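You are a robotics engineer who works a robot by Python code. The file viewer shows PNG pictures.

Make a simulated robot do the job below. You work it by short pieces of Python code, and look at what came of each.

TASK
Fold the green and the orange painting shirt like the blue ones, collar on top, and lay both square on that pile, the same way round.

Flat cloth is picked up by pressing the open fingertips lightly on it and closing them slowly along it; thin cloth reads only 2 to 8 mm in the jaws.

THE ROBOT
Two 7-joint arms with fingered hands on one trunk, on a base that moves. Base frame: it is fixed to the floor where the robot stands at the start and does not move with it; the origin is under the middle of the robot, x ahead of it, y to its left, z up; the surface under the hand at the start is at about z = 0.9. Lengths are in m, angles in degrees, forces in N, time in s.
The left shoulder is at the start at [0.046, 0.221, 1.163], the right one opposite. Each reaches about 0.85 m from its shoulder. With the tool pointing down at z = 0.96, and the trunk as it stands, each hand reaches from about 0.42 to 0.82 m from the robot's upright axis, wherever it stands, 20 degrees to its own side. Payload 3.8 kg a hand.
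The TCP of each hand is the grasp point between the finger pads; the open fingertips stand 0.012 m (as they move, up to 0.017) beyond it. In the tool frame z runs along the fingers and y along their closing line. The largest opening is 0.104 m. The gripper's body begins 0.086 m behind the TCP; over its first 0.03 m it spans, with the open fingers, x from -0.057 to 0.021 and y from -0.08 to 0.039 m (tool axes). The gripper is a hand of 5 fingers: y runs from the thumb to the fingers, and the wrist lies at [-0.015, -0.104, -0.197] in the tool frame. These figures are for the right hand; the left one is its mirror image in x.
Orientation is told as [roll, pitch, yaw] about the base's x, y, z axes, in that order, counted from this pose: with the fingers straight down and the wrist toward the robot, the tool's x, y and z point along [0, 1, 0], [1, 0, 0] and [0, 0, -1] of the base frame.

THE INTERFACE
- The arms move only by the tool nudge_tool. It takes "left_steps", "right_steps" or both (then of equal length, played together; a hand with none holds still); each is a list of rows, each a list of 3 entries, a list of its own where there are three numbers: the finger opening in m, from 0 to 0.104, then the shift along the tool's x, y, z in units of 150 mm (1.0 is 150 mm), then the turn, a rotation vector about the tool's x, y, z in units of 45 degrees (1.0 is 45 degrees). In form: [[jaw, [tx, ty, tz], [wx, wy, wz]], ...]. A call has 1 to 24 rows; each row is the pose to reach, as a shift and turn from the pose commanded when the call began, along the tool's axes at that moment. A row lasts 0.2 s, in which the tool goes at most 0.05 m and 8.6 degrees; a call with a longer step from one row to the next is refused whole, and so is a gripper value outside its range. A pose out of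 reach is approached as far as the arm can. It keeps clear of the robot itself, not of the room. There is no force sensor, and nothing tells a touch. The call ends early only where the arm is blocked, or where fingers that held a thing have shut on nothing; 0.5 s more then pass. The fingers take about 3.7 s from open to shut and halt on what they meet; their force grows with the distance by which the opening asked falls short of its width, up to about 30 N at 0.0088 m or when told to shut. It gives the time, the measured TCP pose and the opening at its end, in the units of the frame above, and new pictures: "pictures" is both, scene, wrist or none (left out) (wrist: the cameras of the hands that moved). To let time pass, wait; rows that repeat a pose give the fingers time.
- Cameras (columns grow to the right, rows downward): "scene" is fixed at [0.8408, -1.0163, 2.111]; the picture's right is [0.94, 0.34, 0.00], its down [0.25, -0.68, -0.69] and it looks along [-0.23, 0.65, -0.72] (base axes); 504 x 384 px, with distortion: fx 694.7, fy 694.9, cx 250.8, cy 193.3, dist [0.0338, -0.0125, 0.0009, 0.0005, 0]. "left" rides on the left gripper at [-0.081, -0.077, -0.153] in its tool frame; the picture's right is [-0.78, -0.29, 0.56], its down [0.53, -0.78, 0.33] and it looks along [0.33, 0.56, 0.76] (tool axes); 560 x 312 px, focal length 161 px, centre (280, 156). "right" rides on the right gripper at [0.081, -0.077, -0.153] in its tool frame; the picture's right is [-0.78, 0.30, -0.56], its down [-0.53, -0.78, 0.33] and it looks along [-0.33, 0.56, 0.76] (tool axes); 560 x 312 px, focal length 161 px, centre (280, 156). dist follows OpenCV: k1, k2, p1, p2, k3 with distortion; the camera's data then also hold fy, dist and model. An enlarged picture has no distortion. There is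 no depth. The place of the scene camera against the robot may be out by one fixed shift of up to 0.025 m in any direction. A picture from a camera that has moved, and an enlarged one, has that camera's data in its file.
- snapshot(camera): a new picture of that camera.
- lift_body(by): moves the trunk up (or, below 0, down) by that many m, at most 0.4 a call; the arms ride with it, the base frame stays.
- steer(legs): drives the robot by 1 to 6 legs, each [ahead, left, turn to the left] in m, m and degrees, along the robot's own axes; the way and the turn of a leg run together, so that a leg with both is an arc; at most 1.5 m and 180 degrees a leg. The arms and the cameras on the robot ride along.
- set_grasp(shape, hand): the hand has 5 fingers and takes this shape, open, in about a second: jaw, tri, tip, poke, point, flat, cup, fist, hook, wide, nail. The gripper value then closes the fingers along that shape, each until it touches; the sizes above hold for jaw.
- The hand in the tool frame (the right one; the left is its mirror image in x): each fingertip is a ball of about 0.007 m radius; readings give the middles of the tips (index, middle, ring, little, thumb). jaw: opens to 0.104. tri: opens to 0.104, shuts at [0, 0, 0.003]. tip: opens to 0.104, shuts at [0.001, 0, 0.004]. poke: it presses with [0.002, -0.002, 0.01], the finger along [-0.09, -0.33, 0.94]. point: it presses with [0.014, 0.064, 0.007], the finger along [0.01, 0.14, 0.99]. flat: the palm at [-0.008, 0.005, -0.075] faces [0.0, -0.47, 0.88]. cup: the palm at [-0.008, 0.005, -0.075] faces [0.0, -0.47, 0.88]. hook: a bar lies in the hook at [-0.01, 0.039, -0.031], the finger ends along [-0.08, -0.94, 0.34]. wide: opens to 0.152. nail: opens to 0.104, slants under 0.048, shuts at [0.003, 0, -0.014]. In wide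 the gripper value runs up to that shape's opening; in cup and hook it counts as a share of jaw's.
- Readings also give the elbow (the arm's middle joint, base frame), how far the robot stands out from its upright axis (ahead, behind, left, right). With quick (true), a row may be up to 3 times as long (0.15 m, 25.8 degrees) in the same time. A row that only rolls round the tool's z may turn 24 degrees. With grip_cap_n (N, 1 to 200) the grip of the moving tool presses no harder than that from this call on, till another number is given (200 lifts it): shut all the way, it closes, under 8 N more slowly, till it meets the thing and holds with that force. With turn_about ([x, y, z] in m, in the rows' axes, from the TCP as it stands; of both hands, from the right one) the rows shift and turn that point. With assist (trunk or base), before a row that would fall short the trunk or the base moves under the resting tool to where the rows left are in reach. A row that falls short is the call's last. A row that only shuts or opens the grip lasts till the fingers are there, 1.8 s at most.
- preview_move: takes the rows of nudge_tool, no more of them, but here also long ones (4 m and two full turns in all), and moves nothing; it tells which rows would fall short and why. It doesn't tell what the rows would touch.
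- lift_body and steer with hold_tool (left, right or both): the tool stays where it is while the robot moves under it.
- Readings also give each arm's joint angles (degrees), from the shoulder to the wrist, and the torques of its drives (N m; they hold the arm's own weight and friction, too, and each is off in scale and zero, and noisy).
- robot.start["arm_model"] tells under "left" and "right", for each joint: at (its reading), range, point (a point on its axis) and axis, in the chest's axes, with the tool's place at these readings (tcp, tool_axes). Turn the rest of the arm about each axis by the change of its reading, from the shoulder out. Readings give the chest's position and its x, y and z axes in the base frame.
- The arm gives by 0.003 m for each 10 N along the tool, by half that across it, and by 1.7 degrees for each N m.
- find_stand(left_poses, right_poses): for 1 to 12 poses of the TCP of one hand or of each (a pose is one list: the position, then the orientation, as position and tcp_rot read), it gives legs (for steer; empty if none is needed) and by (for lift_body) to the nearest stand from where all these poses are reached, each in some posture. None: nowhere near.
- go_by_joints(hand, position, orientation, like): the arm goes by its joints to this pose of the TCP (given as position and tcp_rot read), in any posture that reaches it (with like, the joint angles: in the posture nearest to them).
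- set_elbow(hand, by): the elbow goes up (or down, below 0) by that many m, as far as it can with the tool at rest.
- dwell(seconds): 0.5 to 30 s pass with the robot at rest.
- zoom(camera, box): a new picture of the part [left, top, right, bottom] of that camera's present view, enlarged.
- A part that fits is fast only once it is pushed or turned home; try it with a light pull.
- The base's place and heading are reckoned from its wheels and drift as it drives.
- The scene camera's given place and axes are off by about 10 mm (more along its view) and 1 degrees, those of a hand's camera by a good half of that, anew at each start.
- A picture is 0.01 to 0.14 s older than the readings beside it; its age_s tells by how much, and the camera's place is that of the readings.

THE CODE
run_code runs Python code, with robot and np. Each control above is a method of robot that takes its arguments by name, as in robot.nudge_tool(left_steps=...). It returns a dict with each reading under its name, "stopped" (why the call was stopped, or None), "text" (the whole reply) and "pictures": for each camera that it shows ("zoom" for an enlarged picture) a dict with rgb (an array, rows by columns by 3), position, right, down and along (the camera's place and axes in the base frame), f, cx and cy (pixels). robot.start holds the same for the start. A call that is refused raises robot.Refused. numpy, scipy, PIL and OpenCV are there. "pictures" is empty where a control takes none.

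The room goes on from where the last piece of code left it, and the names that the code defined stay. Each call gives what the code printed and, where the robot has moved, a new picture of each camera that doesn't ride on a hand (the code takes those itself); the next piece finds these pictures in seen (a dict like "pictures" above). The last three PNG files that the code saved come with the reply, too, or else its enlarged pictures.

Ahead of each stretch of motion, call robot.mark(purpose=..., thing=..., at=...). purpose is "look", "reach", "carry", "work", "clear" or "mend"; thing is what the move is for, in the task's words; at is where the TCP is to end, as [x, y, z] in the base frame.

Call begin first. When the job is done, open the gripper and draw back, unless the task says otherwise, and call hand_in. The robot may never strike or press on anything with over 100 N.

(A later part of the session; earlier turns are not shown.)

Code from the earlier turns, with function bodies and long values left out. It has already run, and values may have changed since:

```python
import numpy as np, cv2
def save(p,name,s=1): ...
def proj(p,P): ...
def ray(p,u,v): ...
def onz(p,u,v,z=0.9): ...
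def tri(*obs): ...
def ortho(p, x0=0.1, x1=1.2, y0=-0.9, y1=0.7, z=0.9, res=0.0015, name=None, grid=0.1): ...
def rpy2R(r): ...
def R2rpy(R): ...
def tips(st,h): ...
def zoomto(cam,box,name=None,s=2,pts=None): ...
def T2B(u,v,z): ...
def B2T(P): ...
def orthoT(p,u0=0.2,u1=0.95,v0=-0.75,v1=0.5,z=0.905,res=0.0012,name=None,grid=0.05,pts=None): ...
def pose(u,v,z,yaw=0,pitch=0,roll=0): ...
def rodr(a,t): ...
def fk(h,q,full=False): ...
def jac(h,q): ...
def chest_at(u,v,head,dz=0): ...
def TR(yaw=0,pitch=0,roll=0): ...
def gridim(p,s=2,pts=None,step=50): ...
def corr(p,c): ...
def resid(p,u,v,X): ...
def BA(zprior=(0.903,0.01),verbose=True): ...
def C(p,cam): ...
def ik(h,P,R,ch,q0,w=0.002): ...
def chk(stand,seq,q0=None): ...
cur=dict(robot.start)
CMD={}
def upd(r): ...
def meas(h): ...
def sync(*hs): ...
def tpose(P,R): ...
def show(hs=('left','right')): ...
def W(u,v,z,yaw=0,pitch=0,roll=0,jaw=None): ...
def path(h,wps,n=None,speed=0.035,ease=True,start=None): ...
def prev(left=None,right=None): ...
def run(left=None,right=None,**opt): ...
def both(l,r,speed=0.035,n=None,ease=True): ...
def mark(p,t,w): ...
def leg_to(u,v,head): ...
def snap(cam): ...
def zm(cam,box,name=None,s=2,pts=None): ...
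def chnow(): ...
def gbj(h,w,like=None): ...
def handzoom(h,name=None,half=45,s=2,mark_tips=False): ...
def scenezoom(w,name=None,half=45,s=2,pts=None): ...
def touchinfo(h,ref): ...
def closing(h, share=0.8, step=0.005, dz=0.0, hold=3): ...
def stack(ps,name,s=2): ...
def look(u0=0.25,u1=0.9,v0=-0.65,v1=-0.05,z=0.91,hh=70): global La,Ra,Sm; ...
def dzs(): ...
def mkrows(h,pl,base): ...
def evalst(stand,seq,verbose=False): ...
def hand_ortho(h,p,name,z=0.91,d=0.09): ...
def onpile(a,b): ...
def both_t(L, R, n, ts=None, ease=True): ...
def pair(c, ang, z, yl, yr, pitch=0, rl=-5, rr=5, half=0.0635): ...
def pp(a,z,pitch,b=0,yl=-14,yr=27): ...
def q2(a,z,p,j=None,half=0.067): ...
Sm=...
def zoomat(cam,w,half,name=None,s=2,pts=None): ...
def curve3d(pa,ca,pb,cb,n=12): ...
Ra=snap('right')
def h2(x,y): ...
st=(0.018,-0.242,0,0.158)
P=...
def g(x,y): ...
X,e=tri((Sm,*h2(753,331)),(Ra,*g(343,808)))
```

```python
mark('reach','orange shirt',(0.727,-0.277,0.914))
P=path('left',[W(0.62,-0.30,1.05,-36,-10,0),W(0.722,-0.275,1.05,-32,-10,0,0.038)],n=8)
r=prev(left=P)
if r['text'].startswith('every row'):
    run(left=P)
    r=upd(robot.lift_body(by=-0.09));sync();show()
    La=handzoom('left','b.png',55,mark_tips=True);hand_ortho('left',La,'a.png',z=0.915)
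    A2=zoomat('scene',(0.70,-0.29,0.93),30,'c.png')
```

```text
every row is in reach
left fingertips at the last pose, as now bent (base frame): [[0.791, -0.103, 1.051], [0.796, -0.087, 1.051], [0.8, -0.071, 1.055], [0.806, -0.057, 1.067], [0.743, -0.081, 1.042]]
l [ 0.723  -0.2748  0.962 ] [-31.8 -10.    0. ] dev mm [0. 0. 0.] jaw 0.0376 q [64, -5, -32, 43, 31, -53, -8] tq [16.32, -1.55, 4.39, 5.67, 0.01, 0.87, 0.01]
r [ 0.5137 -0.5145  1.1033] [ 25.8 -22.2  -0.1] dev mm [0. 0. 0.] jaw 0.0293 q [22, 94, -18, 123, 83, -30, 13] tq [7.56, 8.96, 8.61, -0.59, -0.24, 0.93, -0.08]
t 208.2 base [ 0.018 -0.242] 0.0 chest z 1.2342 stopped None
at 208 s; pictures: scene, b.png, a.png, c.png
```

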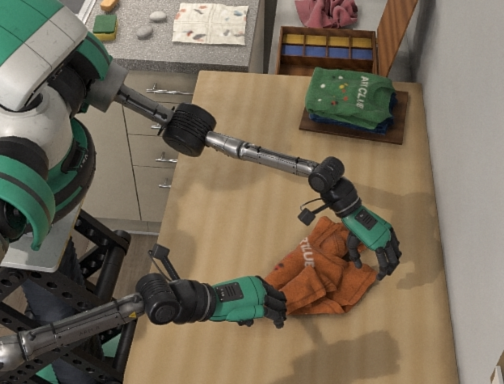

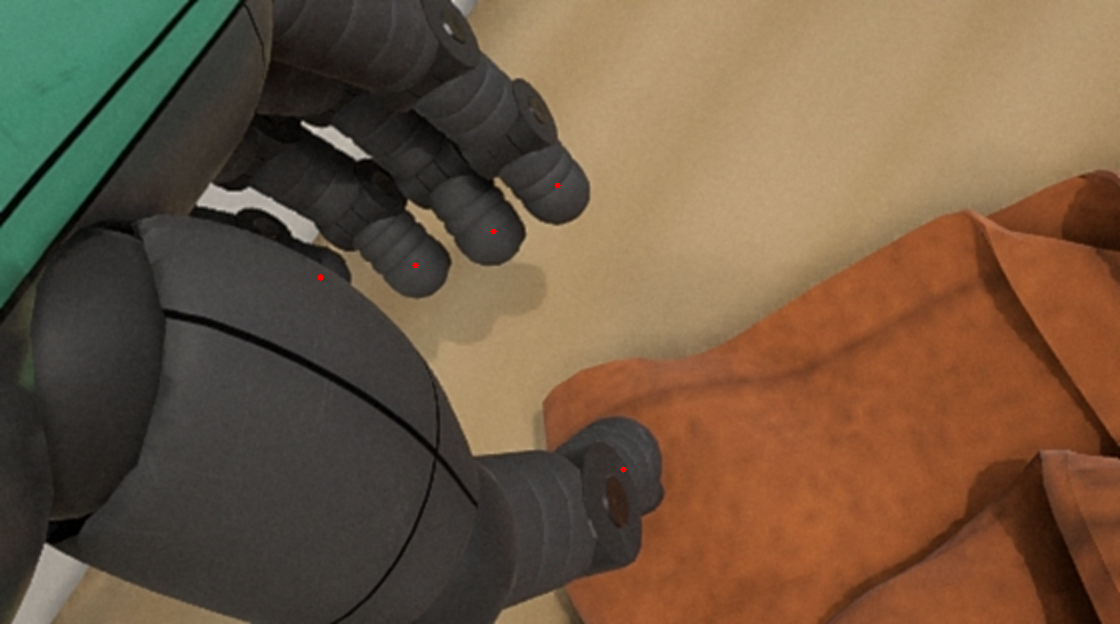

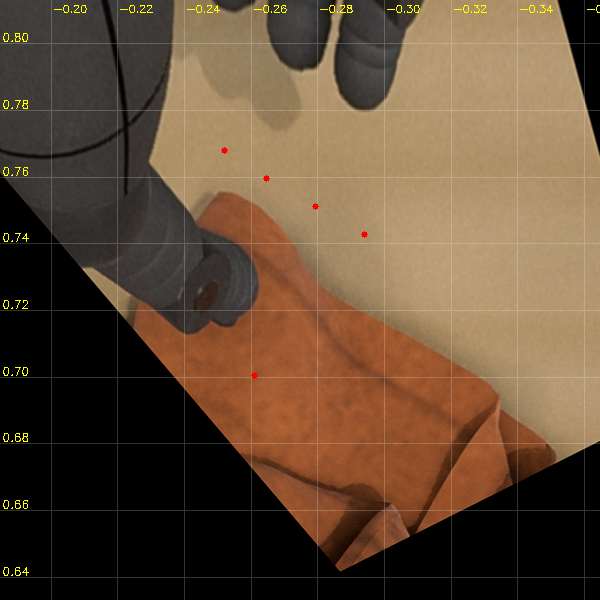

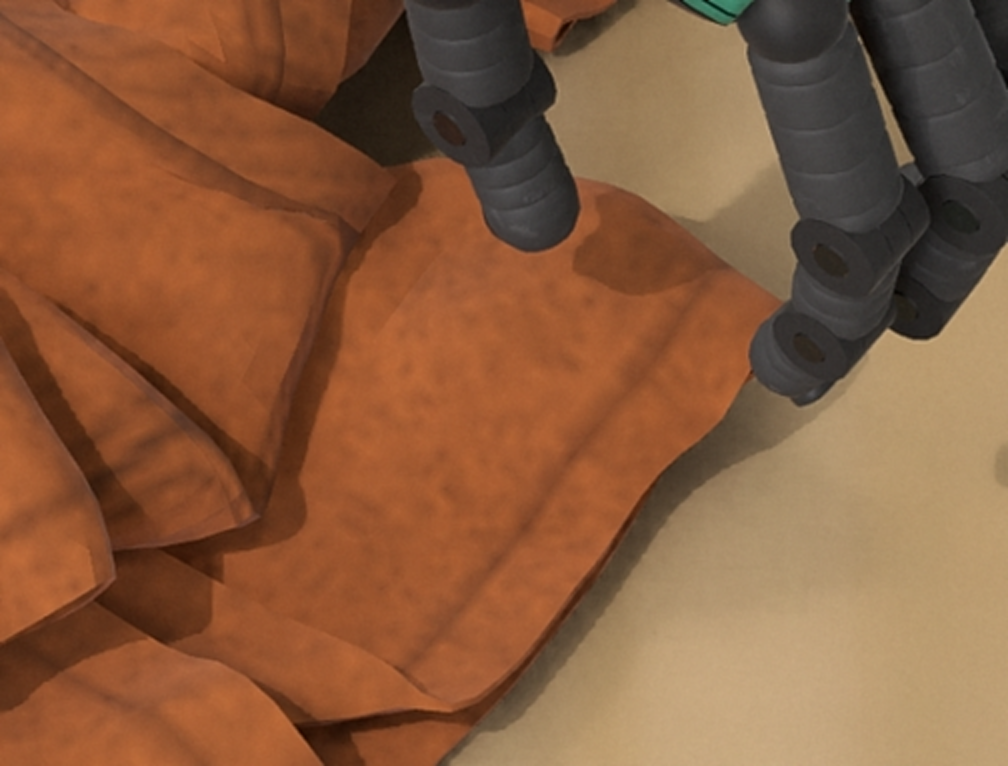

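```python
P=path('left',[W(0.724,-0.274,0.93,-32,-4,0),W(0.724,-0.274,0.913,-32,-2,0)],n=4)
r=prev(left=P)
if r['text'].startswith('every row'):
    run(left=P);show(['left'])
    run(left=closing('left',-1.1,step=0.004),grip_cap_n=14);show(['left'])
    w=tpose(*CMD['left'])
    mark('work','orange shirt',(w[0],w[1],0.96))
    run(left=path('left',[W(w[0],w[1]+0.005,0.96,-32,-10,0)],n=3));show(['left'])
    La=handzoom('left','b.png',45)
    A2=zoomat('scene',(0.70,-0.27,0.94),30,'c.png')
```

```text
left hand would fall short: row 4 (row 4: the arm is stretched; short by 0.011 m and 1.0 degrees; the last pose is in reach with the trunk moved by -0.15 m; with assist the robot looks for a place from which the rows are in reach)
left fingertips at the last pose, as now bent (base frame): [[0.791, -0.102, 0.908], [0.796, -0.086, 0.908], [0.801, -0.07, 0.912], [0.809, -0.056, 0.924], [0.743, -0.08, 0.907]]
at 208 s; pictures: scene
```

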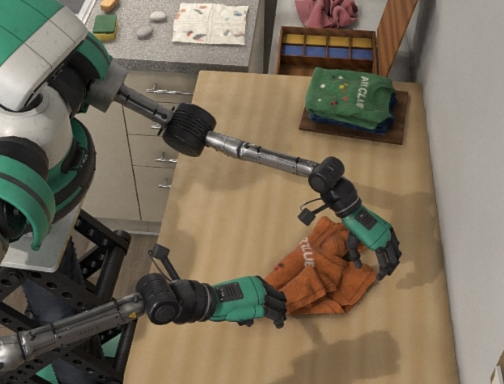

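```python
print(cur['chest position'],cur['chest axes'], B2T(cur['chest position']))
for z,p in [(0.913,-6),(0.913,-9),(0.945,-2),(0.945,-4)]:
    P=path('left',[W(0.724,-0.274,z,-32,p,0)],n=4)
    print(z,p,robot.preview_move(left_steps=mkrows('left',P,CMD['left']))['text'][:150])
print(evalst((0.018,-0.242,0,0.067),{'left':[(0.724,-0.274,0.913,-32,-2),(0.723,-0.275,0.962,-32,-10)]},True))
```

```text
[0.0673, -0.2285, 1.2342] [[0.9675, 0.2451, -0.0618], [-0.2456, 0.9694, -0.0001], [0.0599, 0.0153, 0.9981]] [ 0.00919093 -0.23802745  1.2342    ]
0.913 -6 every row is in reach
left fingertips at the last pose, as now bent (base frame): [[0.791, -0.102, 0.91], [0.796, -0.086, 0.91], [0.801, -0.07, 0.914]
0.913 -9 every row is in reach
left fingertips at the last pose, as now bent (base frame): [[0.791, -0.102, 0.911], [0.797, -0.086, 0.911], [0.801, -0.07, 0.91
0.945 -2 every row is in reach
left fingertips at the last pose, as now bent (base frame): [[0.791, -0.102, 0.94], [0.796, -0.086, 0.94], [0.802, -0.07, 0.944]
0.945 -4 every row is in reach
left fingertips at the last pose, as now bent (base frame): [[0.791, -0.102, 0.941], [0.796, -0.086, 0.941], [0.801, -0.07, 0.94
  l (0.724, -0.274, 0.913, -32, -2) err 0.000 0.0 mar 20 j2 [80, -2, -72, 30, 67, -45, -2] elb [0.34, -0.06, 1.15]
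  l (0.723, -0.275, 0.962, -32, -10) err 0.000 0.0 mar 32 j2 [78, 9, -71, 52, 58, -44, 11] elb [0.34, -0.0, 1.15]
[('left', np.float64(0.0), 21)]
at 208 s; pictures: scene
```

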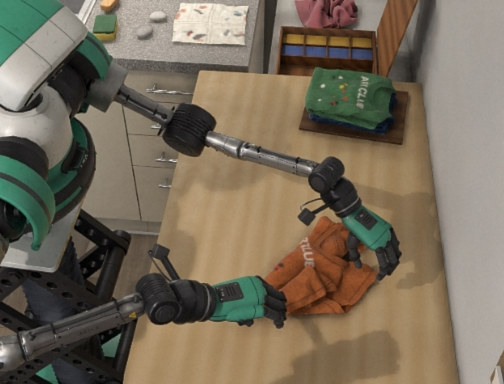

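```python
mark('reach','orange shirt',(0.724,-0.274,0.913))
r=upd(robot.lift_body(by=-0.026));sync();show(['left'])
P=path('left',[W(0.724,-0.274,0.913,-32,-3,0)],n=3)
r=prev(left=P)
if r['text'].startswith('every row'):
    run(left=P);show(['left'])
    run(left=closing('left',-1.1,step=0.004),grip_cap_n=14);show(['left'])
    w=tpose(*CMD['left'])
    mark('work','orange shirt',(w[0],w[1],0.96))
    run(left=path('left',[W(w[0],w[1]+0.005,0.96,-32,-10,0)],n=3));show(['left'])
    La=handzoom('left','b.png',45)
    A2=zoomat('scene',(0.70,-0.27,0.94),30,'c.png')
```

```text
l [ 0.7217 -0.2748  0.9352] [-31.8 -10.    0. ] dev mm [0. 0. 0.] jaw 0.0376 q [61, -8, -24, 47, 24, -56, -10] tq [15.98, -1.94, 3.71, 5.93, 0.01, 0.88, 0.0]
t 209.2 base [ 0.018 -0.242] 0.0 chest z 1.208 stopped None
every row is in reach
left fingertips at the last pose, as now bent (base frame): [[0.792, -0.102, 0.909], [0.798, -0.086, 0.909], [0.803, -0.069, 0.913], [0.81, -0.056, 0.925], [0.744, -0.08, 0.908]]
l [ 0.724  -0.2753  0.9186] [-32.2  -2.9   0.1] dev mm [-0.  -1.3  5.6] jaw 0.0388 q [73, -11, -30, 27, 31, -54, -12] tq [11.71, 0.51, 3.14, 2.55, -0.63, 0.09, -0.12]
t 211.2 base [ 0.018 -0.242] 0.0 chest z 1.2068 stopped None
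l [ 0.709  -0.2649  0.9154] [-32.3  -3.2   0. ] dev mm [ 0.8 -0.8  2.4] jaw 0.0106 q [69, 0, -48, 43, 44, -55, -2] tq [14.0, 0.56, 5.01, 2.66, -0.33, -0.12, -0.07]
t 214.0 base [ 0.018 -0.242] 0.0 chest z 1.2073 stopped None
l [ 0.7085 -0.2587  0.9592] [-32.1 -10.    0.1] dev mm [ 0.3  0.4 -0.8] jaw 0.0103 q [66, 6, -46, 58, 41, -56, 3] tq [16.48, 0.03, 7.38, 4.91, -0.14, 0.93, 0.06]
t 215.1 base [ 0.018 -0.242] 0.0 chest z 1.2072 stopped None
at 215 s; pictures: scene, b.png, c.png
```

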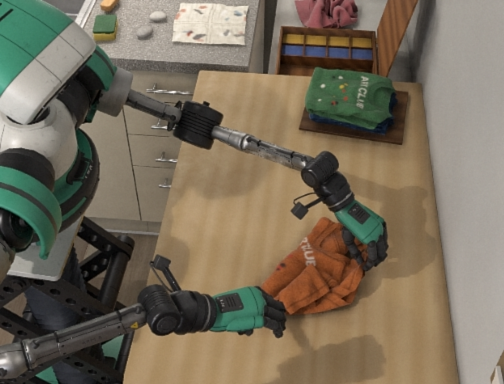

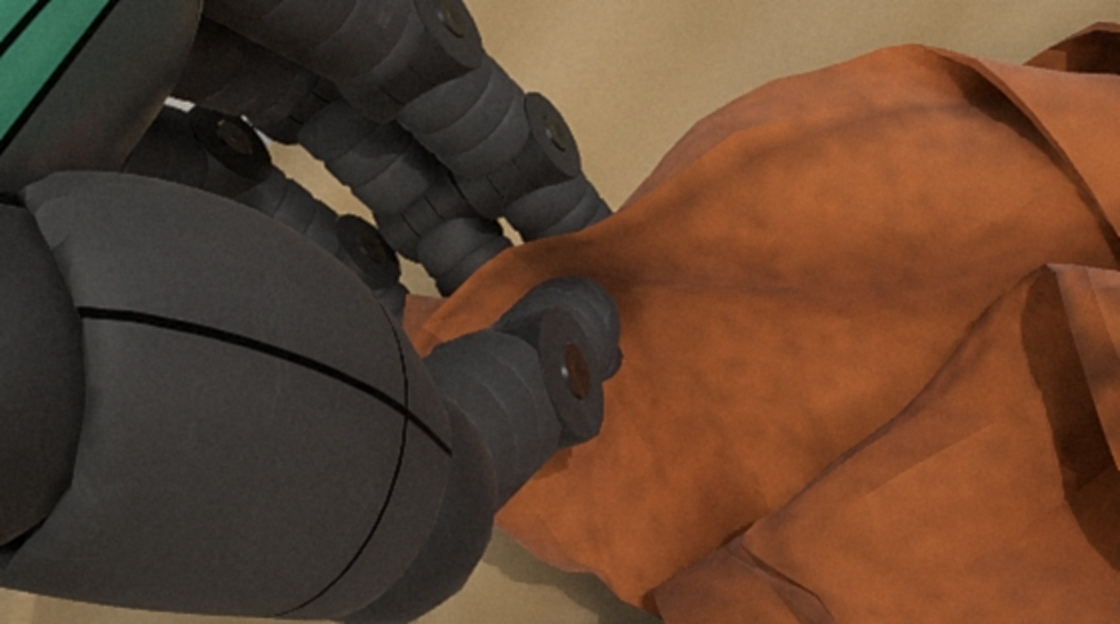

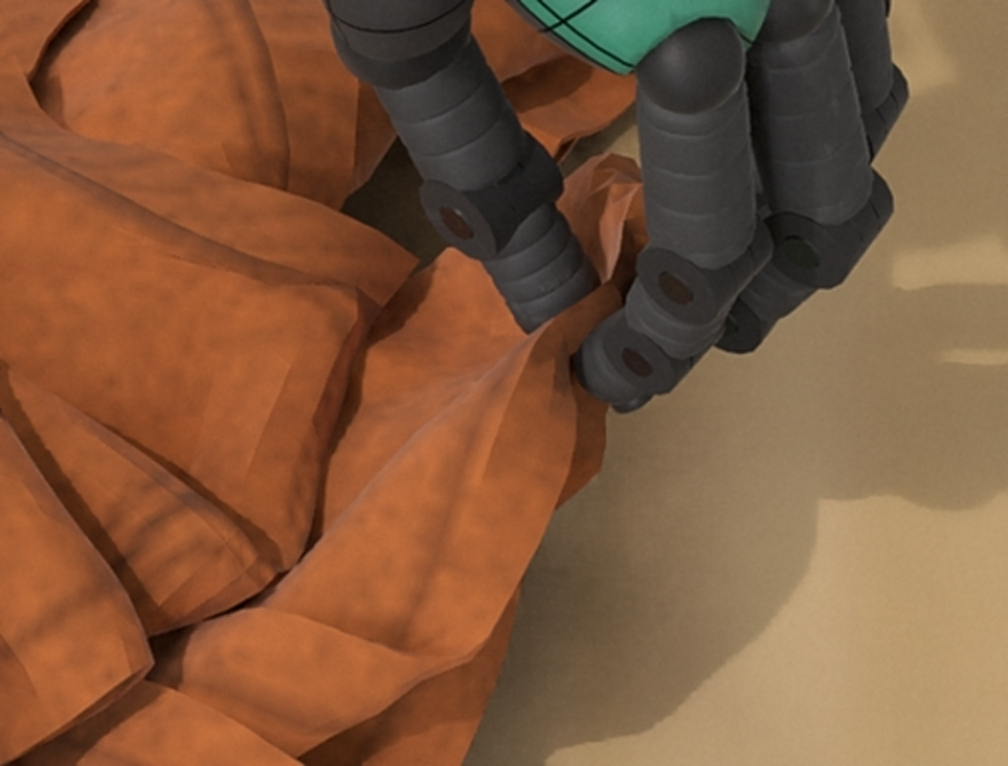

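```python
mark('work','orange shirt',(0.58,-0.17,1.47))
r=upd(robot.lift_body(by=0.16));sync();show()
P=path('left',[W(0.655,-0.225,1.29,-30,-35,0),W(0.58,-0.17,1.47,-28,-58,0)],n=14)
r=prev(left=P)
if r['text'].startswith('every row'):
    run(left=P);show()
    A1=zoomat('scene',(0.58,-0.17,1.2),105,'a.png')
    La=snap('left');Ra=snap('right');stack([La,Ra],'b.png')
```

```text
l [ 0.7088 -0.2595  1.1171] [-32.1 -10.    0. ] dev mm [0. 0. 0.] jaw 0.0103 q [61, -3, -32, 45, 33, -55, -9] tq [17.57, -0.26, 4.86, 6.04, -0.08, 0.75, 0.09]
r [ 0.5138 -0.5156  1.2347] [ 25.7 -22.1   0. ] dev mm [0. 0. 0.] jaw 0.0293 q [23, 84, -20, 120, 79, -37, 10] tq [9.44, 9.79, 9.29, 0.73, -0.01, 0.79, 0.0]
t 218.0 base [ 0.018 -0.242] 0.0 chest z 1.3709 stopped None
every row is in reach
left fingertips at the last pose, as now bent (base frame): [[0.611, -0.029, 1.48], [0.613, -0.013, 1.479], [0.614, 0.004, 1.478], [0.608, 0.021, 1.485], [0.601, -0.022, 1.47]]
l [ 0.5803 -0.1693  1.4724] [-27.9 -58.1  -0. ] dev mm [0.3 0.7 2.4] jaw 0.0046 q [52, 26, -21, 116, 32, -55, 20] tq [12.5, 2.93, 7.32, 2.25, -0.61, 1.2, 0.02]
r [ 0.5134 -0.5155  1.2359] [ 25.8 -22.1  -0.1] dev mm [-0.4  0.1  1.2] jaw 0.0293 q [24, 84, -20, 120, 79, -37, 10] tq [8.86, 9.2, 8.95, 0.7, -0.1, 0.86, 0.01]
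t 222.1 base [ 0.018 -0.242] 0.0 chest z 1.3698 stopped None
at 225 s; pictures: scene, a.png, b.png
```

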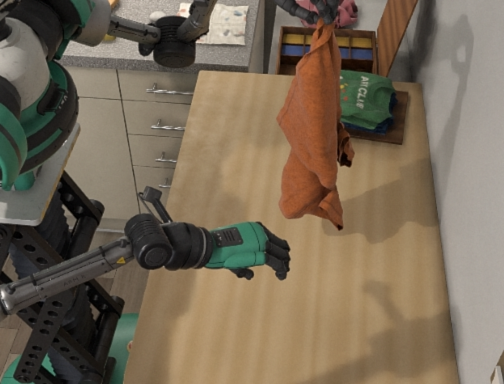

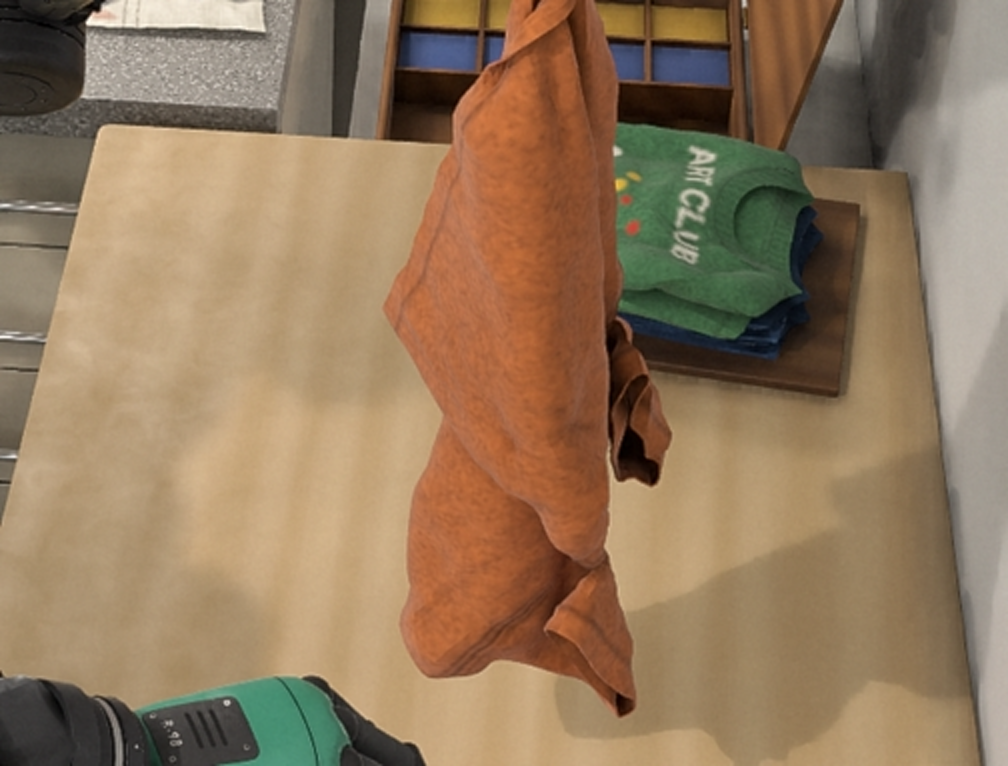

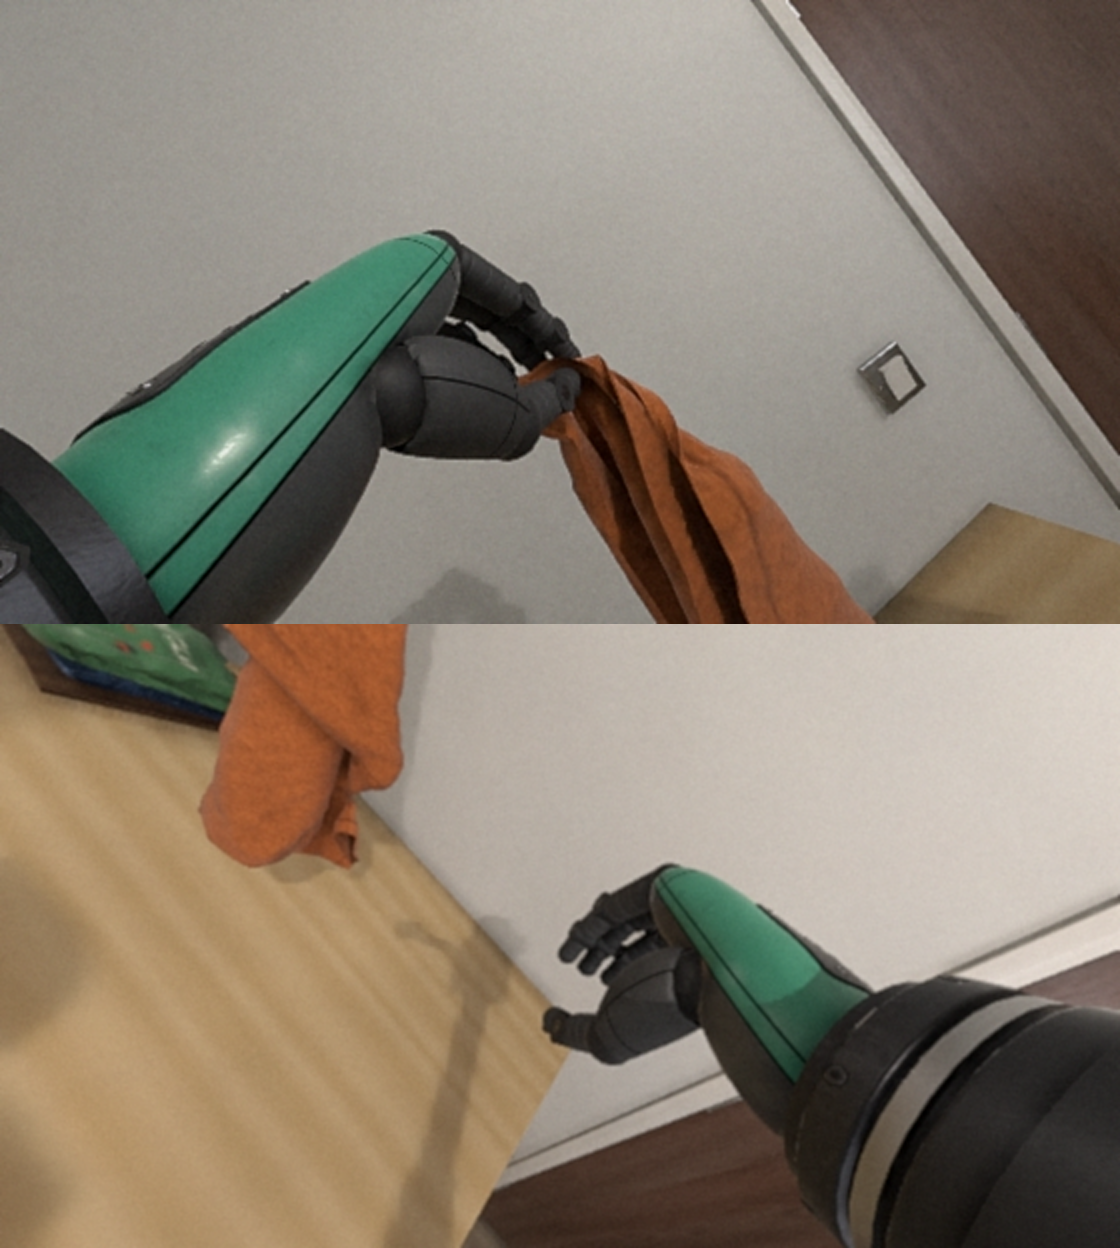

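```python
Lz=handzoom('left','a.png',40)
Rz=zm('right',[70,0,230,90],'b.png')
A2=zm('scene',[250,60,350,190],'c.png')
r=upd(robot.snapshot(camera='left'));print(cur['left_grip_width'],cur['time'])
```

```text
0.0046 222.1
at 226 s; pictures: a.png, b.png, c.png
```

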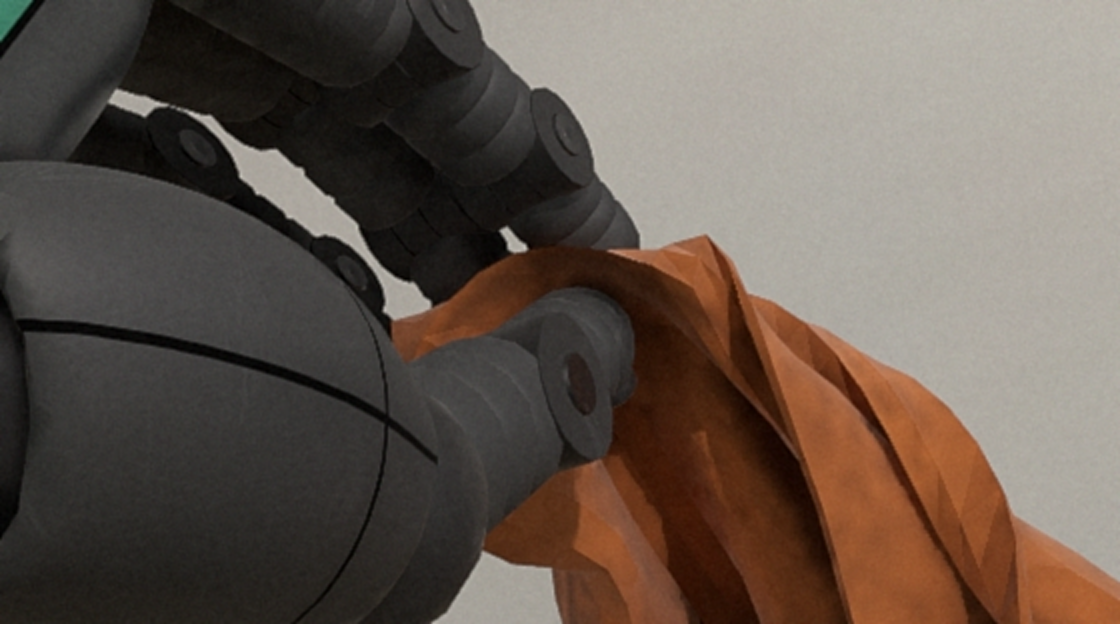

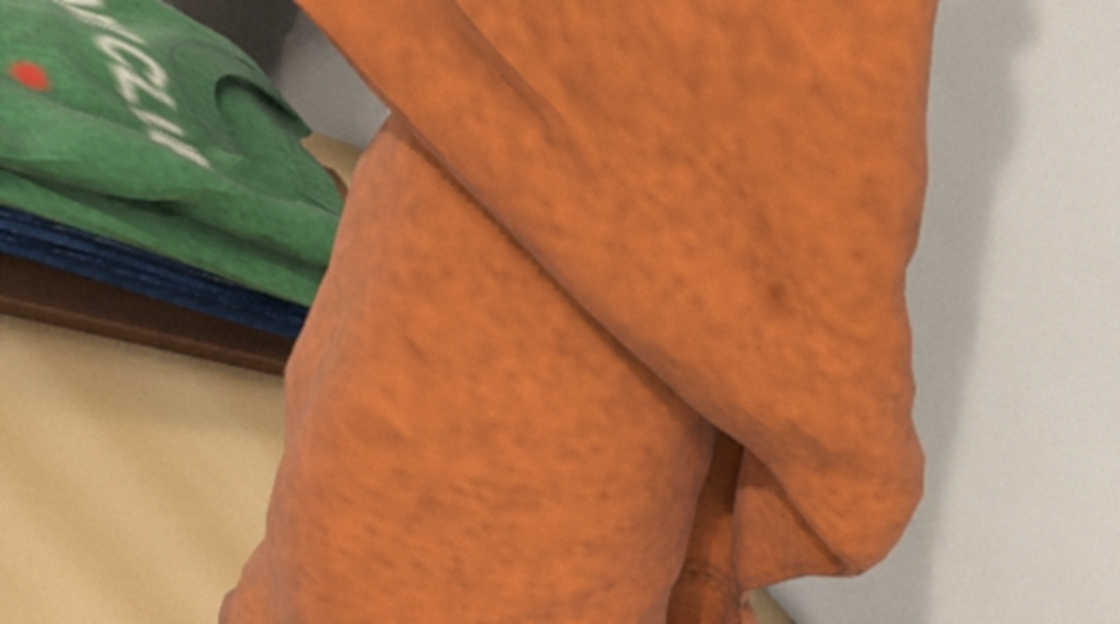

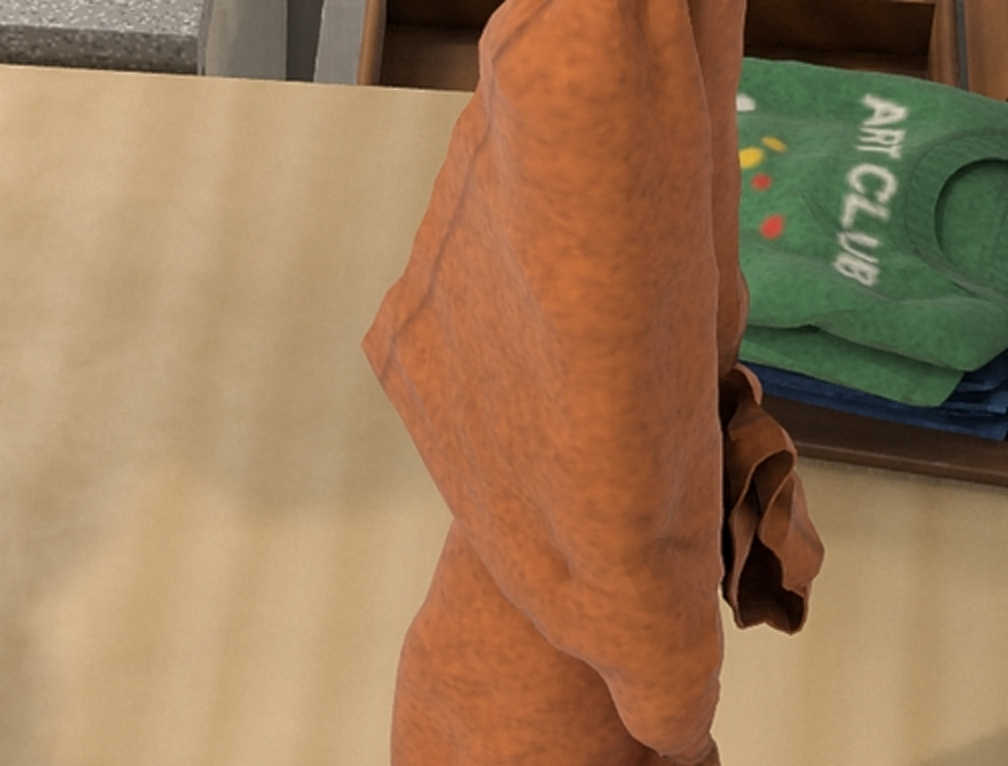

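```python
def plane(p,a,b):
    o,d1=ray(p,*h2(*a));_,d2=ray(p,*h2(*b));n=np.cross(d1,d2);return o,n/np.linalg.norm(n)
o,n=plane(Rz,(295,0),(390,108))
for px in [(362,345),(410,435),(455,515)]:
    o1,d1=ray(A2,*h2(*px));t=(o-o1)@n/(d1@n);X=B2T(o1+t*d1);print(px,X.round(3),np.linalg.norm(X-B2T(meas('left')[0])).round(3))
o,n=plane(Rz,(400,120),(700,410))
for px in [(455,515),(510,600),(560,648),(600,672)]:
    o1,d1=ray(A2,*h2(*px));t=(o-o1)@n/(d1@n);X=B2T(o1+t*d1);print(px,X.round(3),np.linalg.norm(X-B2T(meas('left')[0])).round(3))
st=(0.018,-0.242,0,0.2)
print(evalst(st,{'right':[(0.51,-0.2,1.2,y,p,r) for y,p,r in [(-90,0,60),(-70,0,60),(-60,0,55),(-45,0,60),(-45,-20,45),(-20,-20,50),(0,-20,50)]]},True))
print(evalst(st,{'left':[(0.58,-0.12,1.47,y,-58) for y in (-28,0,15,30)]},True))
```

```text
(362, 345) [ 0.508 -0.145  1.232] 0.252
(410, 435) [ 0.527 -0.171  1.217] 0.261
(455, 515) [ 0.544 -0.194  1.203] 0.273
(455, 515) [ 0.544 -0.197  1.206] 0.271
(510, 600) [ 0.564 -0.224  1.195] 0.283
(560, 648) [ 0.581 -0.234  1.184] 0.295
(600, 672) [ 0.595 -0.234  1.176] 0.304
  r (0.51, -0.2, 1.2, -90, 0, 60) err 0.000 0.0 mar 2 j2 [29, -20, -52, 96, -68, -111, 131] elb [0.18, -0.34, 1.12]
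  r (0.51, -0.2, 1.2, -70, 0, 60) err 0.000 0.0 mar 12 j2 [23, -10, -52, 113, -57, -97, 120] elb [0.16, -0.39, 1.1]
  r (0.51, -0.2, 1.2, -60, 0, 55) err 0.000 0.0 mar 16 j2 [24, -7, -49, 118, -45, -96, 110] elb [0.17, -0.41, 1.09]
  r (0.51, -0.2, 1.2, -45, 0, 60) err 0.000 0.0 mar 17 j4 [22, 5, -45, 127, -29, -82, 107] elb [0.16, -0.47, 1.09]
  r (0.51, -0.2, 1.2, -45, -20, 45) err 0.000 0.0 mar 22 j2 [25, -1, -51, 121, -45, -88, 90] elb [0.17, -0.44, 1.09]
  r (0.51, -0.2, 1.2, -20, -20, 50) err 0.000 0.0 mar 14 j4 [25, 19, -43, 130, -11, -64, 84] elb [0.17, -0.54, 1.1]
  r (0.51, -0.2, 1.2, 0, -20, 50) err 0.000 0.0 mar 18 j4 [31, 31, -38, 126, 23, -48, 68] elb [0.19, -0.6, 1.13]
[('right', np.float64(0.0), 3)]
  l (0.58, -0.12, 1.47, -28, -58) err 0.000 0.0 mar 21 j4 [73, 61, -40, 123, 41, -38, 45] elb [0.22, 0.22, 1.32]
  l (0.58, -0.12, 1.47, 0, -58) err 0.000 0.0 mar 16 j4 [90, 49, -59, 127, 12, -78, 68] elb [0.27, 0.18, 1.35]
  l (0.58, -0.12, 1.47, 15, -58) err 0.000 0.0 mar 16 j6 [99, 40, -69, 122, 5, -98, 71] elb [0.31, 0.14, 1.38]
  l (0.58, -0.12, 1.47, 30, -58) err 0.000 0.0 mar 4 j6 [127, 30, -98, 113, 22, -110, 92] elb [0.3, 0.1, 1.49]
[('left', np.float64(0.0), 5)]
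at 226 s; pictures: none, as the robot has not moved
```

```python
import itertools
ch=chest_at(*st)
def best_ik(h,w,q0s):
    best=None
    for q0 in q0s:
        o=ik(h,T2B(*w[:3]),TR(*w[3:6]),ch,q0)
        if best is None or o[1]+o[2]*0.005<best[1]+best[2]*0.005-0.002: best=o
    return best
ql=np.array(cur['left_joint angles']);qr=np.array(cur['right_joint angles'])
for (u,v) in [(0.6,-0.2),(0.68,-0.2),(0.68,-0.12),(0.6,-0.1),(0.72,-0.28)]:
    s=''
    for y,p in [(15,-58),(30,-58),(15,-75),(30,-75),(45,-75),(30,-90),(45,-90)]:
        o=best_ik('left',(u,v,1.47,y,p,0),[ql]);s+=' | y%d p%d e%.3f m%d j%d'%(y,p,o[1]+o[2]*.005,o[3].min(),o[3].argmin()+1)
    print('L',u,v,s)
    s=''
    for y,p,r in [(-90,0,60),(-75,0,60),(-60,0,60),(-75,0,40),(-75,0,80),(-60,0,80)]:
        o=best_ik('right',(u-0.045,v-0.04,1.225,y,p,r),[qr,np.array([25,0,-50,110,-45,-90,100])]);s+=' | y%d r%d e%.3f m%d j%d'%(y,r,o[1]+o[2]*.005,o[3].min(),o[3].argmin()+1)
    print('R',s)
A2=zm('scene',[250,60,350,190],'c.png')
```

```text
L 0.6 -0.2  | y15 p-58 e0.000 m22 j6 | y30 p-58 e0.000 m15 j6 | y15 p-75 e0.000 m31 j2 | y30 p-75 e0.000 m22 j2 | y45 p-75 e0.000 m14 j2 | y30 p-90 e0.000 m27 j2 | y45 p-90 e0.000 m19 j2
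R  | y-90 r60 e0.000 m6 j6 | y-75 r60 e0.000 m14 j2 | y-60 r60 e0.000 m23 j2 | y-75 r40 e0.000 m2 j6 | y-75 r80 e0.000 m19 j2 | y-60 r80 e0.000 m24 j4
L 0.68 -0.2  | y15 p-58 e0.000 m30 j6 | y30 p-58 e0.000 m20 j6 | y15 p-75 e0.000 m33 j2 | y30 p-75 e0.000 m24 j2 | y45 p-75 e0.000 m14 j2 | y30 p-90 e0.000 m25 j2 | y45 p-90 e0.000 m17 j2
R  | y-90 r60 e0.000 m9 j6 | y-75 r60 e0.000 m17 j2 | y-60 r60 e0.000 m26 j2 | y-75 r40 e0.000 m3 j6 | y-75 r80 e0.000 m19 j2 | y-60 r80 e0.000 m26 j2
L 0.68 -0.12  | y15 p-58 e0.000 m36 j6 | y30 p-58 e0.000 m27 j6 | y15 p-75 e0.000 m40 j4 | y30 p-75 e0.000 m32 j2 | y45 p-75 e0.000 m23 j2 | y30 p-90 e0.000 m30 j2 | y45 p-90 e0.000 m27 j2
R  | y-90 r60 e0.000 m2 j2 | y-75 r60 e0.000 m10 j2 | y-60 r60 e0.000 m19 j2 | y-75 r40 e0.000 m4 j6 | y-75 r80 e0.000 m11 j2 | y-60 r80 e0.000 m19 j2
L 0.6 -0.1  | y15 p-58 e0.000 m23 j4 | y30 p-58 e0.000 m22 j6 | y15 p-75 e0.000 m20 j4 | y30 p-75 e0.000 m29 j4 | y45 p-75 e0.000 m24 j2 | y30 p-90 e0.000 m31 j4 | y45 p-90 e0.000 m30 j2
R  | y-90 r60 e0.033 m2 j2 | y-75 r60 e0.000 m5 j2 | y-60 r60 e0.000 m14 j2 | y-75 r40 e0.032 m2 j6 | y-75 r80 e0.000 m9 j2 | y-60 r80 e0.000 m17 j2
L 0.72 -0.28  | y15 p-58 e0.000 m22 j2 | y30 p-58 e0.000 m9 j2 | y15 p-75 e0.000 m22 j2 | y30 p-75 e0.000 m11 j2 | y45 p-75 e0.030 m2 j2 | y30 p-90 e0.000 m11 j2 | y45 p-90 e0.027 m2 j2
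R  | y-90 r60 e0.000 m16 j2 | y-75 r60 e0.000 m24 j2 | y-60 r60 e0.000 m33 j2 | y-75 r40 e0.000 m10 j6 | y-75 r80 e0.000 m24 j2 | y-60 r80 e0.000 m17 j5
at 226 s; pictures: c.png
```

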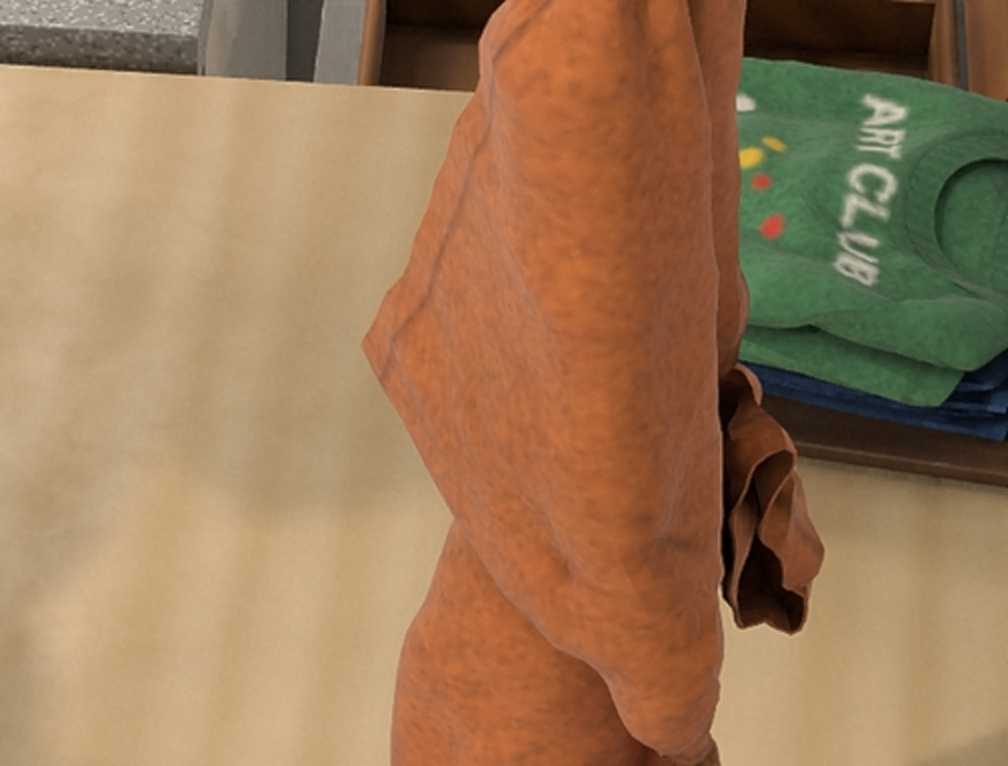

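```python
def body(h,w,q0s):
    q,e,er,mar,pts=best_ik(h,w,q0s)
    P=T2B(*w[:3]);R=TR(*w[3:6]);sx=1 if h=='right' else -1
    cam=P+R@np.array([0.081*sx,-0.077,-0.153]);wr=P+R@np.array([-0.015*sx,-0.104,-0.197]);kn=P+R@np.array([-0.015*sx,0.0,-0.08])
    S=[]
    def seg(a,b,r,n=8): S.extend([(a+(b-a)*t,r) for t in np.linspace(0,1,n)])
    seg(pts[1],pts[3],0.05);seg(pts[3],wr,0.042);seg(wr,kn,0.048);seg(kn,P,0.025,4);S.append((cam,0.028))
    return S,q,e+er*.005,mar,B2T(pts[3])
def clear2(wl,wr,ql=None,qr=None,verbose=True):
    Sl,q1,e1,m1,el=body('left',wl,[np.array(cur['left_joint angles']) if ql is None else ql])
    Sr,q2_,e2,m2,er=body('right',wr,[np.array(cur['right_joint angles']),np.array([25,0,-50,110,-45,-90,100])] if qr is None else [qr])
    d=min(np.linalg.norm(a-b)-ra-rb for a,ra in Sl for b,rb in Sr)
    if verbose: print(wl[:6],wr[:6],'clear %.3f'%d,'L e%.3f m%d j%d'%(e1,m1.min(),m1.argmin()+1),el.round(2),'R e%.3f m%d j%d'%(e2,m2.min(),m2.argmin()+1),er.round(2),q2_.round().astype(int).tolist())
    return d
for u,v,z,y,p in [(0.66,-0.13,1.5,20,-55),(0.68,-0.13,1.5,30,-55),(0.68,-0.10,1.5,35,-55),(0.7,-0.16,1.5,25,-50),(0.7,-0.13,1.52,35,-60)]:
    D=np.radians(y+28);c=np.array([u,v])+np.array([[np.cos(D),-np.sin(D)],[np.sin(D),np.cos(D)]])@[-0.072,0.025]
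    for yr,rr in [(-62,75),(-70,85)]:
        zt=B2T(TR(yr,0,rr)[:,2])
        for back in (0.07,-0.025):
            t=np.r_[c,z-0.235]-back*zt
            clear2((u,v,z,y,p,0),(*[round(float(a),3) for a in t],yr,0,rr))
```

```text
(0.66, -0.13, 1.5, 20, -55, 0) (0.534, -0.199, 1.283, -62, 0, 75) clear 0.018 L e0.000 m26 j6 [0.35 0.01 1.29] R e0.000 m19 j2 [ 0.2  -0.42  1.11] [31, -4, -50, 119, -48, -88, 124]
(0.66, -0.13, 1.5, 20, -55, 0) (0.615, -0.155, 1.259, -62, 0, 75) clear 0.020 L e0.000 m26 j6 [0.35 0.01 1.29] R e0.000 m17 j2 [ 0.26 -0.41  1.15] [45, -5, -52, 97, -40, -84, 137]
(0.66, -0.13, 1.5, 20, -55, 0) (0.528, -0.191, 1.271, -70, 0, 85) clear 0.026 L e0.000 m26 j6 [0.35 0.01 1.29] R e0.000 m16 j2 [ 0.17 -0.41  1.1 ] [26, -7, -55, 112, 114, 85, -41]
(0.66, -0.13, 1.5, 20, -55, 0) (0.617, -0.158, 1.263, -70, 0, 85) clear 0.021 L e0.000 m26 j6 [0.35 0.01 1.29] R e0.000 m14 j2 [ 0.25 -0.4   1.14] [44, -9, -54, 90, -55, -84, 150]
(0.68, -0.13, 1.5, 30, -55, 0) (0.561, -0.21, 1.283, -62, 0, 75) clear 0.003 L e0.000 m23 j6 [ 0.35 -0.02  1.31] R e0.000 m21 j2 [ 0.21 -0.43  1.11] [34, -2, -48, 116, -44, -86, 125]
(0.68, -0.13, 1.5, 30, -55, 0) (0.642, -0.166, 1.259, -62, 0, 75) clear 0.021 L e0.000 m23 j6 [ 0.35 -0.02  1.31] R e0.000 m19 j2 [ 0.27 -0.42  1.16] [48, -4, -51, 93, -38, -81, 138]
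(0.68, -0.13, 1.5, 30, -55, 0) (0.555, -0.202, 1.271, -70, 0, 85) clear 0.012 L e0.000 m23 j6 [ 0.35 -0.02  1.31] R e0.000 m18 j2 [ 0.19 -0.42  1.1 ] [30, -5, -52, 110, -62, -84, 140]
(0.68, -0.13, 1.5, 30, -55, 0) (0.644, -0.169, 1.263, -70, 0, 85) clear 0.025 L e0.000 m23 j6 [ 0.35 -0.02  1.31] R e0.000 m15 j2 [ 0.26 -0.4   1.15] [46, -8, -53, 86, -52, -81, 151]
(0.68, -0.1, 1.5, 35, -55, 0) (0.565, -0.185, 1.283, -62, 0, 75) clear -0.015 L e0.000 m22 j6 [ 0.35 -0.02  1.3 ] R e0.000 m18 j2 [ 0.23 -0.42  1.12] [37, -4, -50, 112, -44, -88, 128]
(0.68, -0.1, 1.5, 35, -55, 0) (0.646, -0.141, 1.259, -62, 0, 75) clear 0.010 L e0.000 m22 j6 [ 0.35 -0.02  1.3 ] R e0.000 m16 j2 [ 0.28 -0.41  1.17] [52, -6, -54, 87, -37, -82, 141]
(0.68, -0.1, 1.5, 35, -55, 0) (0.56, -0.177, 1.271, -70, 0, 85) clear -0.009 L e0.000 m22 j6 [ 0.35 -0.02  1.3 ] R e0.000 m15 j2 [ 0.21 -0.4   1.11] [34, -7, -55, 104, -61, -86, 143]
(0.68, -0.1, 1.5, 35, -55, 0) (0.648, -0.144, 1.263, -70, 0, 85) clear 0.017 L e0.000 m22 j6 [ 0.35 -0.02  1.3 ] R e0.000 m12 j2 [ 0.27 -0.39  1.17] [50, -10, -55, 80, -51, -82, 155]
(0.7, -0.16, 1.5, 25, -50, 0) (0.577, -0.234, 1.283, -62, 0, 75) clear 0.038 L e0.000 m23 j6 [ 0.36 -0.01  1.36] R e0.000 m23 j2 [ 0.21 -0.45  1.11] [34, 1, -44, 117, -41, -84, 124]
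(0.7, -0.16, 1.5, 25, -50, 0) (0.658, -0.191, 1.259, -62, 0, 75) clear 0.053 L e0.000 m23 j6 [ 0.36 -0.01  1.36] R e0.000 m21 j2 [ 0.27 -0.43  1.15] [47, -2, -47, 94, -36, -78, 136]
(0.7, -0.16, 1.5, 25, -50, 0) (0.571, -0.226, 1.271, -70, 0, 85) clear 0.051 L e0.000 m23 j6 [ 0.36 -0.01  1.36] R e0.000 m20 j2 [ 0.19 -0.43  1.1 ] [30, -2, -49, 111, -59, -81, 139]
(0.7, -0.16, 1.5, 25, -50, 0) (0.66, -0.194, 1.263, -70, 0, 85) clear 0.058 L e0.000 m23 j6 [ 0.36 -0.01  1.36] R e0.000 m17 j2 [ 0.26 -0.41  1.15] [46, -5, -49, 87, -51, -77, 150]
(0.7, -0.13, 1.52, 35, -60, 0) (0.585, -0.215, 1.303, -62, 0, 75) clear -0.010 L e0.000 m24 j6 [ 0.36 -0.03  1.33] R e0.000 m21 j2 [ 0.24 -0.43  1.13] [40, -1, -46, 113, -39, -87, 125]
(0.7, -0.13, 1.52, 35, -60, 0) (0.666, -0.171, 1.279, -62, 0, 75) clear 0.020 L e0.000 m24 j6 [ 0.36 -0.03  1.33] R e0.000 m19 j2 [ 0.29 -0.42  1.18] [53, -4, -50, 89, -33, -80, 138]
(0.7, -0.13, 1.52, 35, -60, 0) (0.58, -0.207, 1.291, -70, 0, 85) clear 0.002 L e0.000 m24 j6 [ 0.36 -0.03  1.33] R e0.000 m18 j2 [ 0.22 -0.42  1.12] [36, -4, -50, 107, -57, -84, 139]
(0.7, -0.13, 1.52, 35, -60, 0) (0.668, -0.174, 1.283, -70, 0, 85) clear 0.022 L e0.000 m24 j6 [ 0.36 -0.03  1.33] R e0.000 m15 j2 [ 0.28 -0.4   1.17] [52, -7, -51, 83, -48, -80, 151]
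at 226 s; pictures: none, as the robot has not moved
```

```python
mark('reach','orange shirt',(0.53,-0.29,1.25))
Pb=both([W(0.70,-0.17,1.50,25,-48,0)],[W(0.53,-0.29,1.25,-52,0,74,0.06)],n=20)
r=prev(**Pb)
if r['text'].startswith('every row'):
    run(**Pb);show();print(B2T(cur['left_elbow']),B2T(cur['right_elbow']))
```

```text
every row is in reach
left fingertips at the last pose, as now bent (base frame): [[0.732, 0.009, 1.507], [0.721, 0.02, 1.505], [0.705, 0.03, 1.505], [0.689, 0.037, 1.514], [0.72, 0.006, 1.499]]
right fingertips at the last pose, as now bent (base frame): [[0.604, -0.16, 1.256], [0.602, -0.164, 1.24], [0.598, -0.17, 1.224], [0.589, -0.184, 1.214], [0.569, -0.135, 1.25]]
l [ 0.7002 -0.1702  1.5015] [ 25.1 -48.2  -0.3] dev mm [ 0.2 -0.2  1.5] jaw 0.0038 q [86, 0, -46, 66, -16, -86, 52] tq [17.07, 1.61, 7.2, 2.33, -1.14, 0.8, 0.03]
r [ 0.5295 -0.2891  1.2509] [-52.   -0.1  74.1] dev mm [-0.5  0.9  0.9] jaw 0.0585 q [20, 22, -38, 129, -23, -73, 126] tq [10.47, 0.42, 4.59, 5.48, -0.75, 0.75, -0.14]
t 231.0 base [ 0.018 -0.242] 0.0 chest z 1.3697 stopped None
[ 0.32442773 -0.03866594  1.368     ] [ 0.14639781 -0.55063699  1.1158    ]
at 232 s; pictures: scene
```

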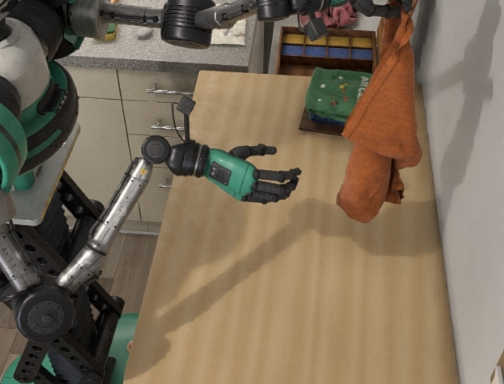

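```python
Ra=snap('right');La=snap('left');stack([La,Ra],'a.png')
Rz=zoomat('right',(0.63,-0.2,1.25),60,'b.png')
A2=zm('scene',[310,70,430,180],'c.png')
```

```text
at 232 s; pictures: a.png, b.png, c.png
```

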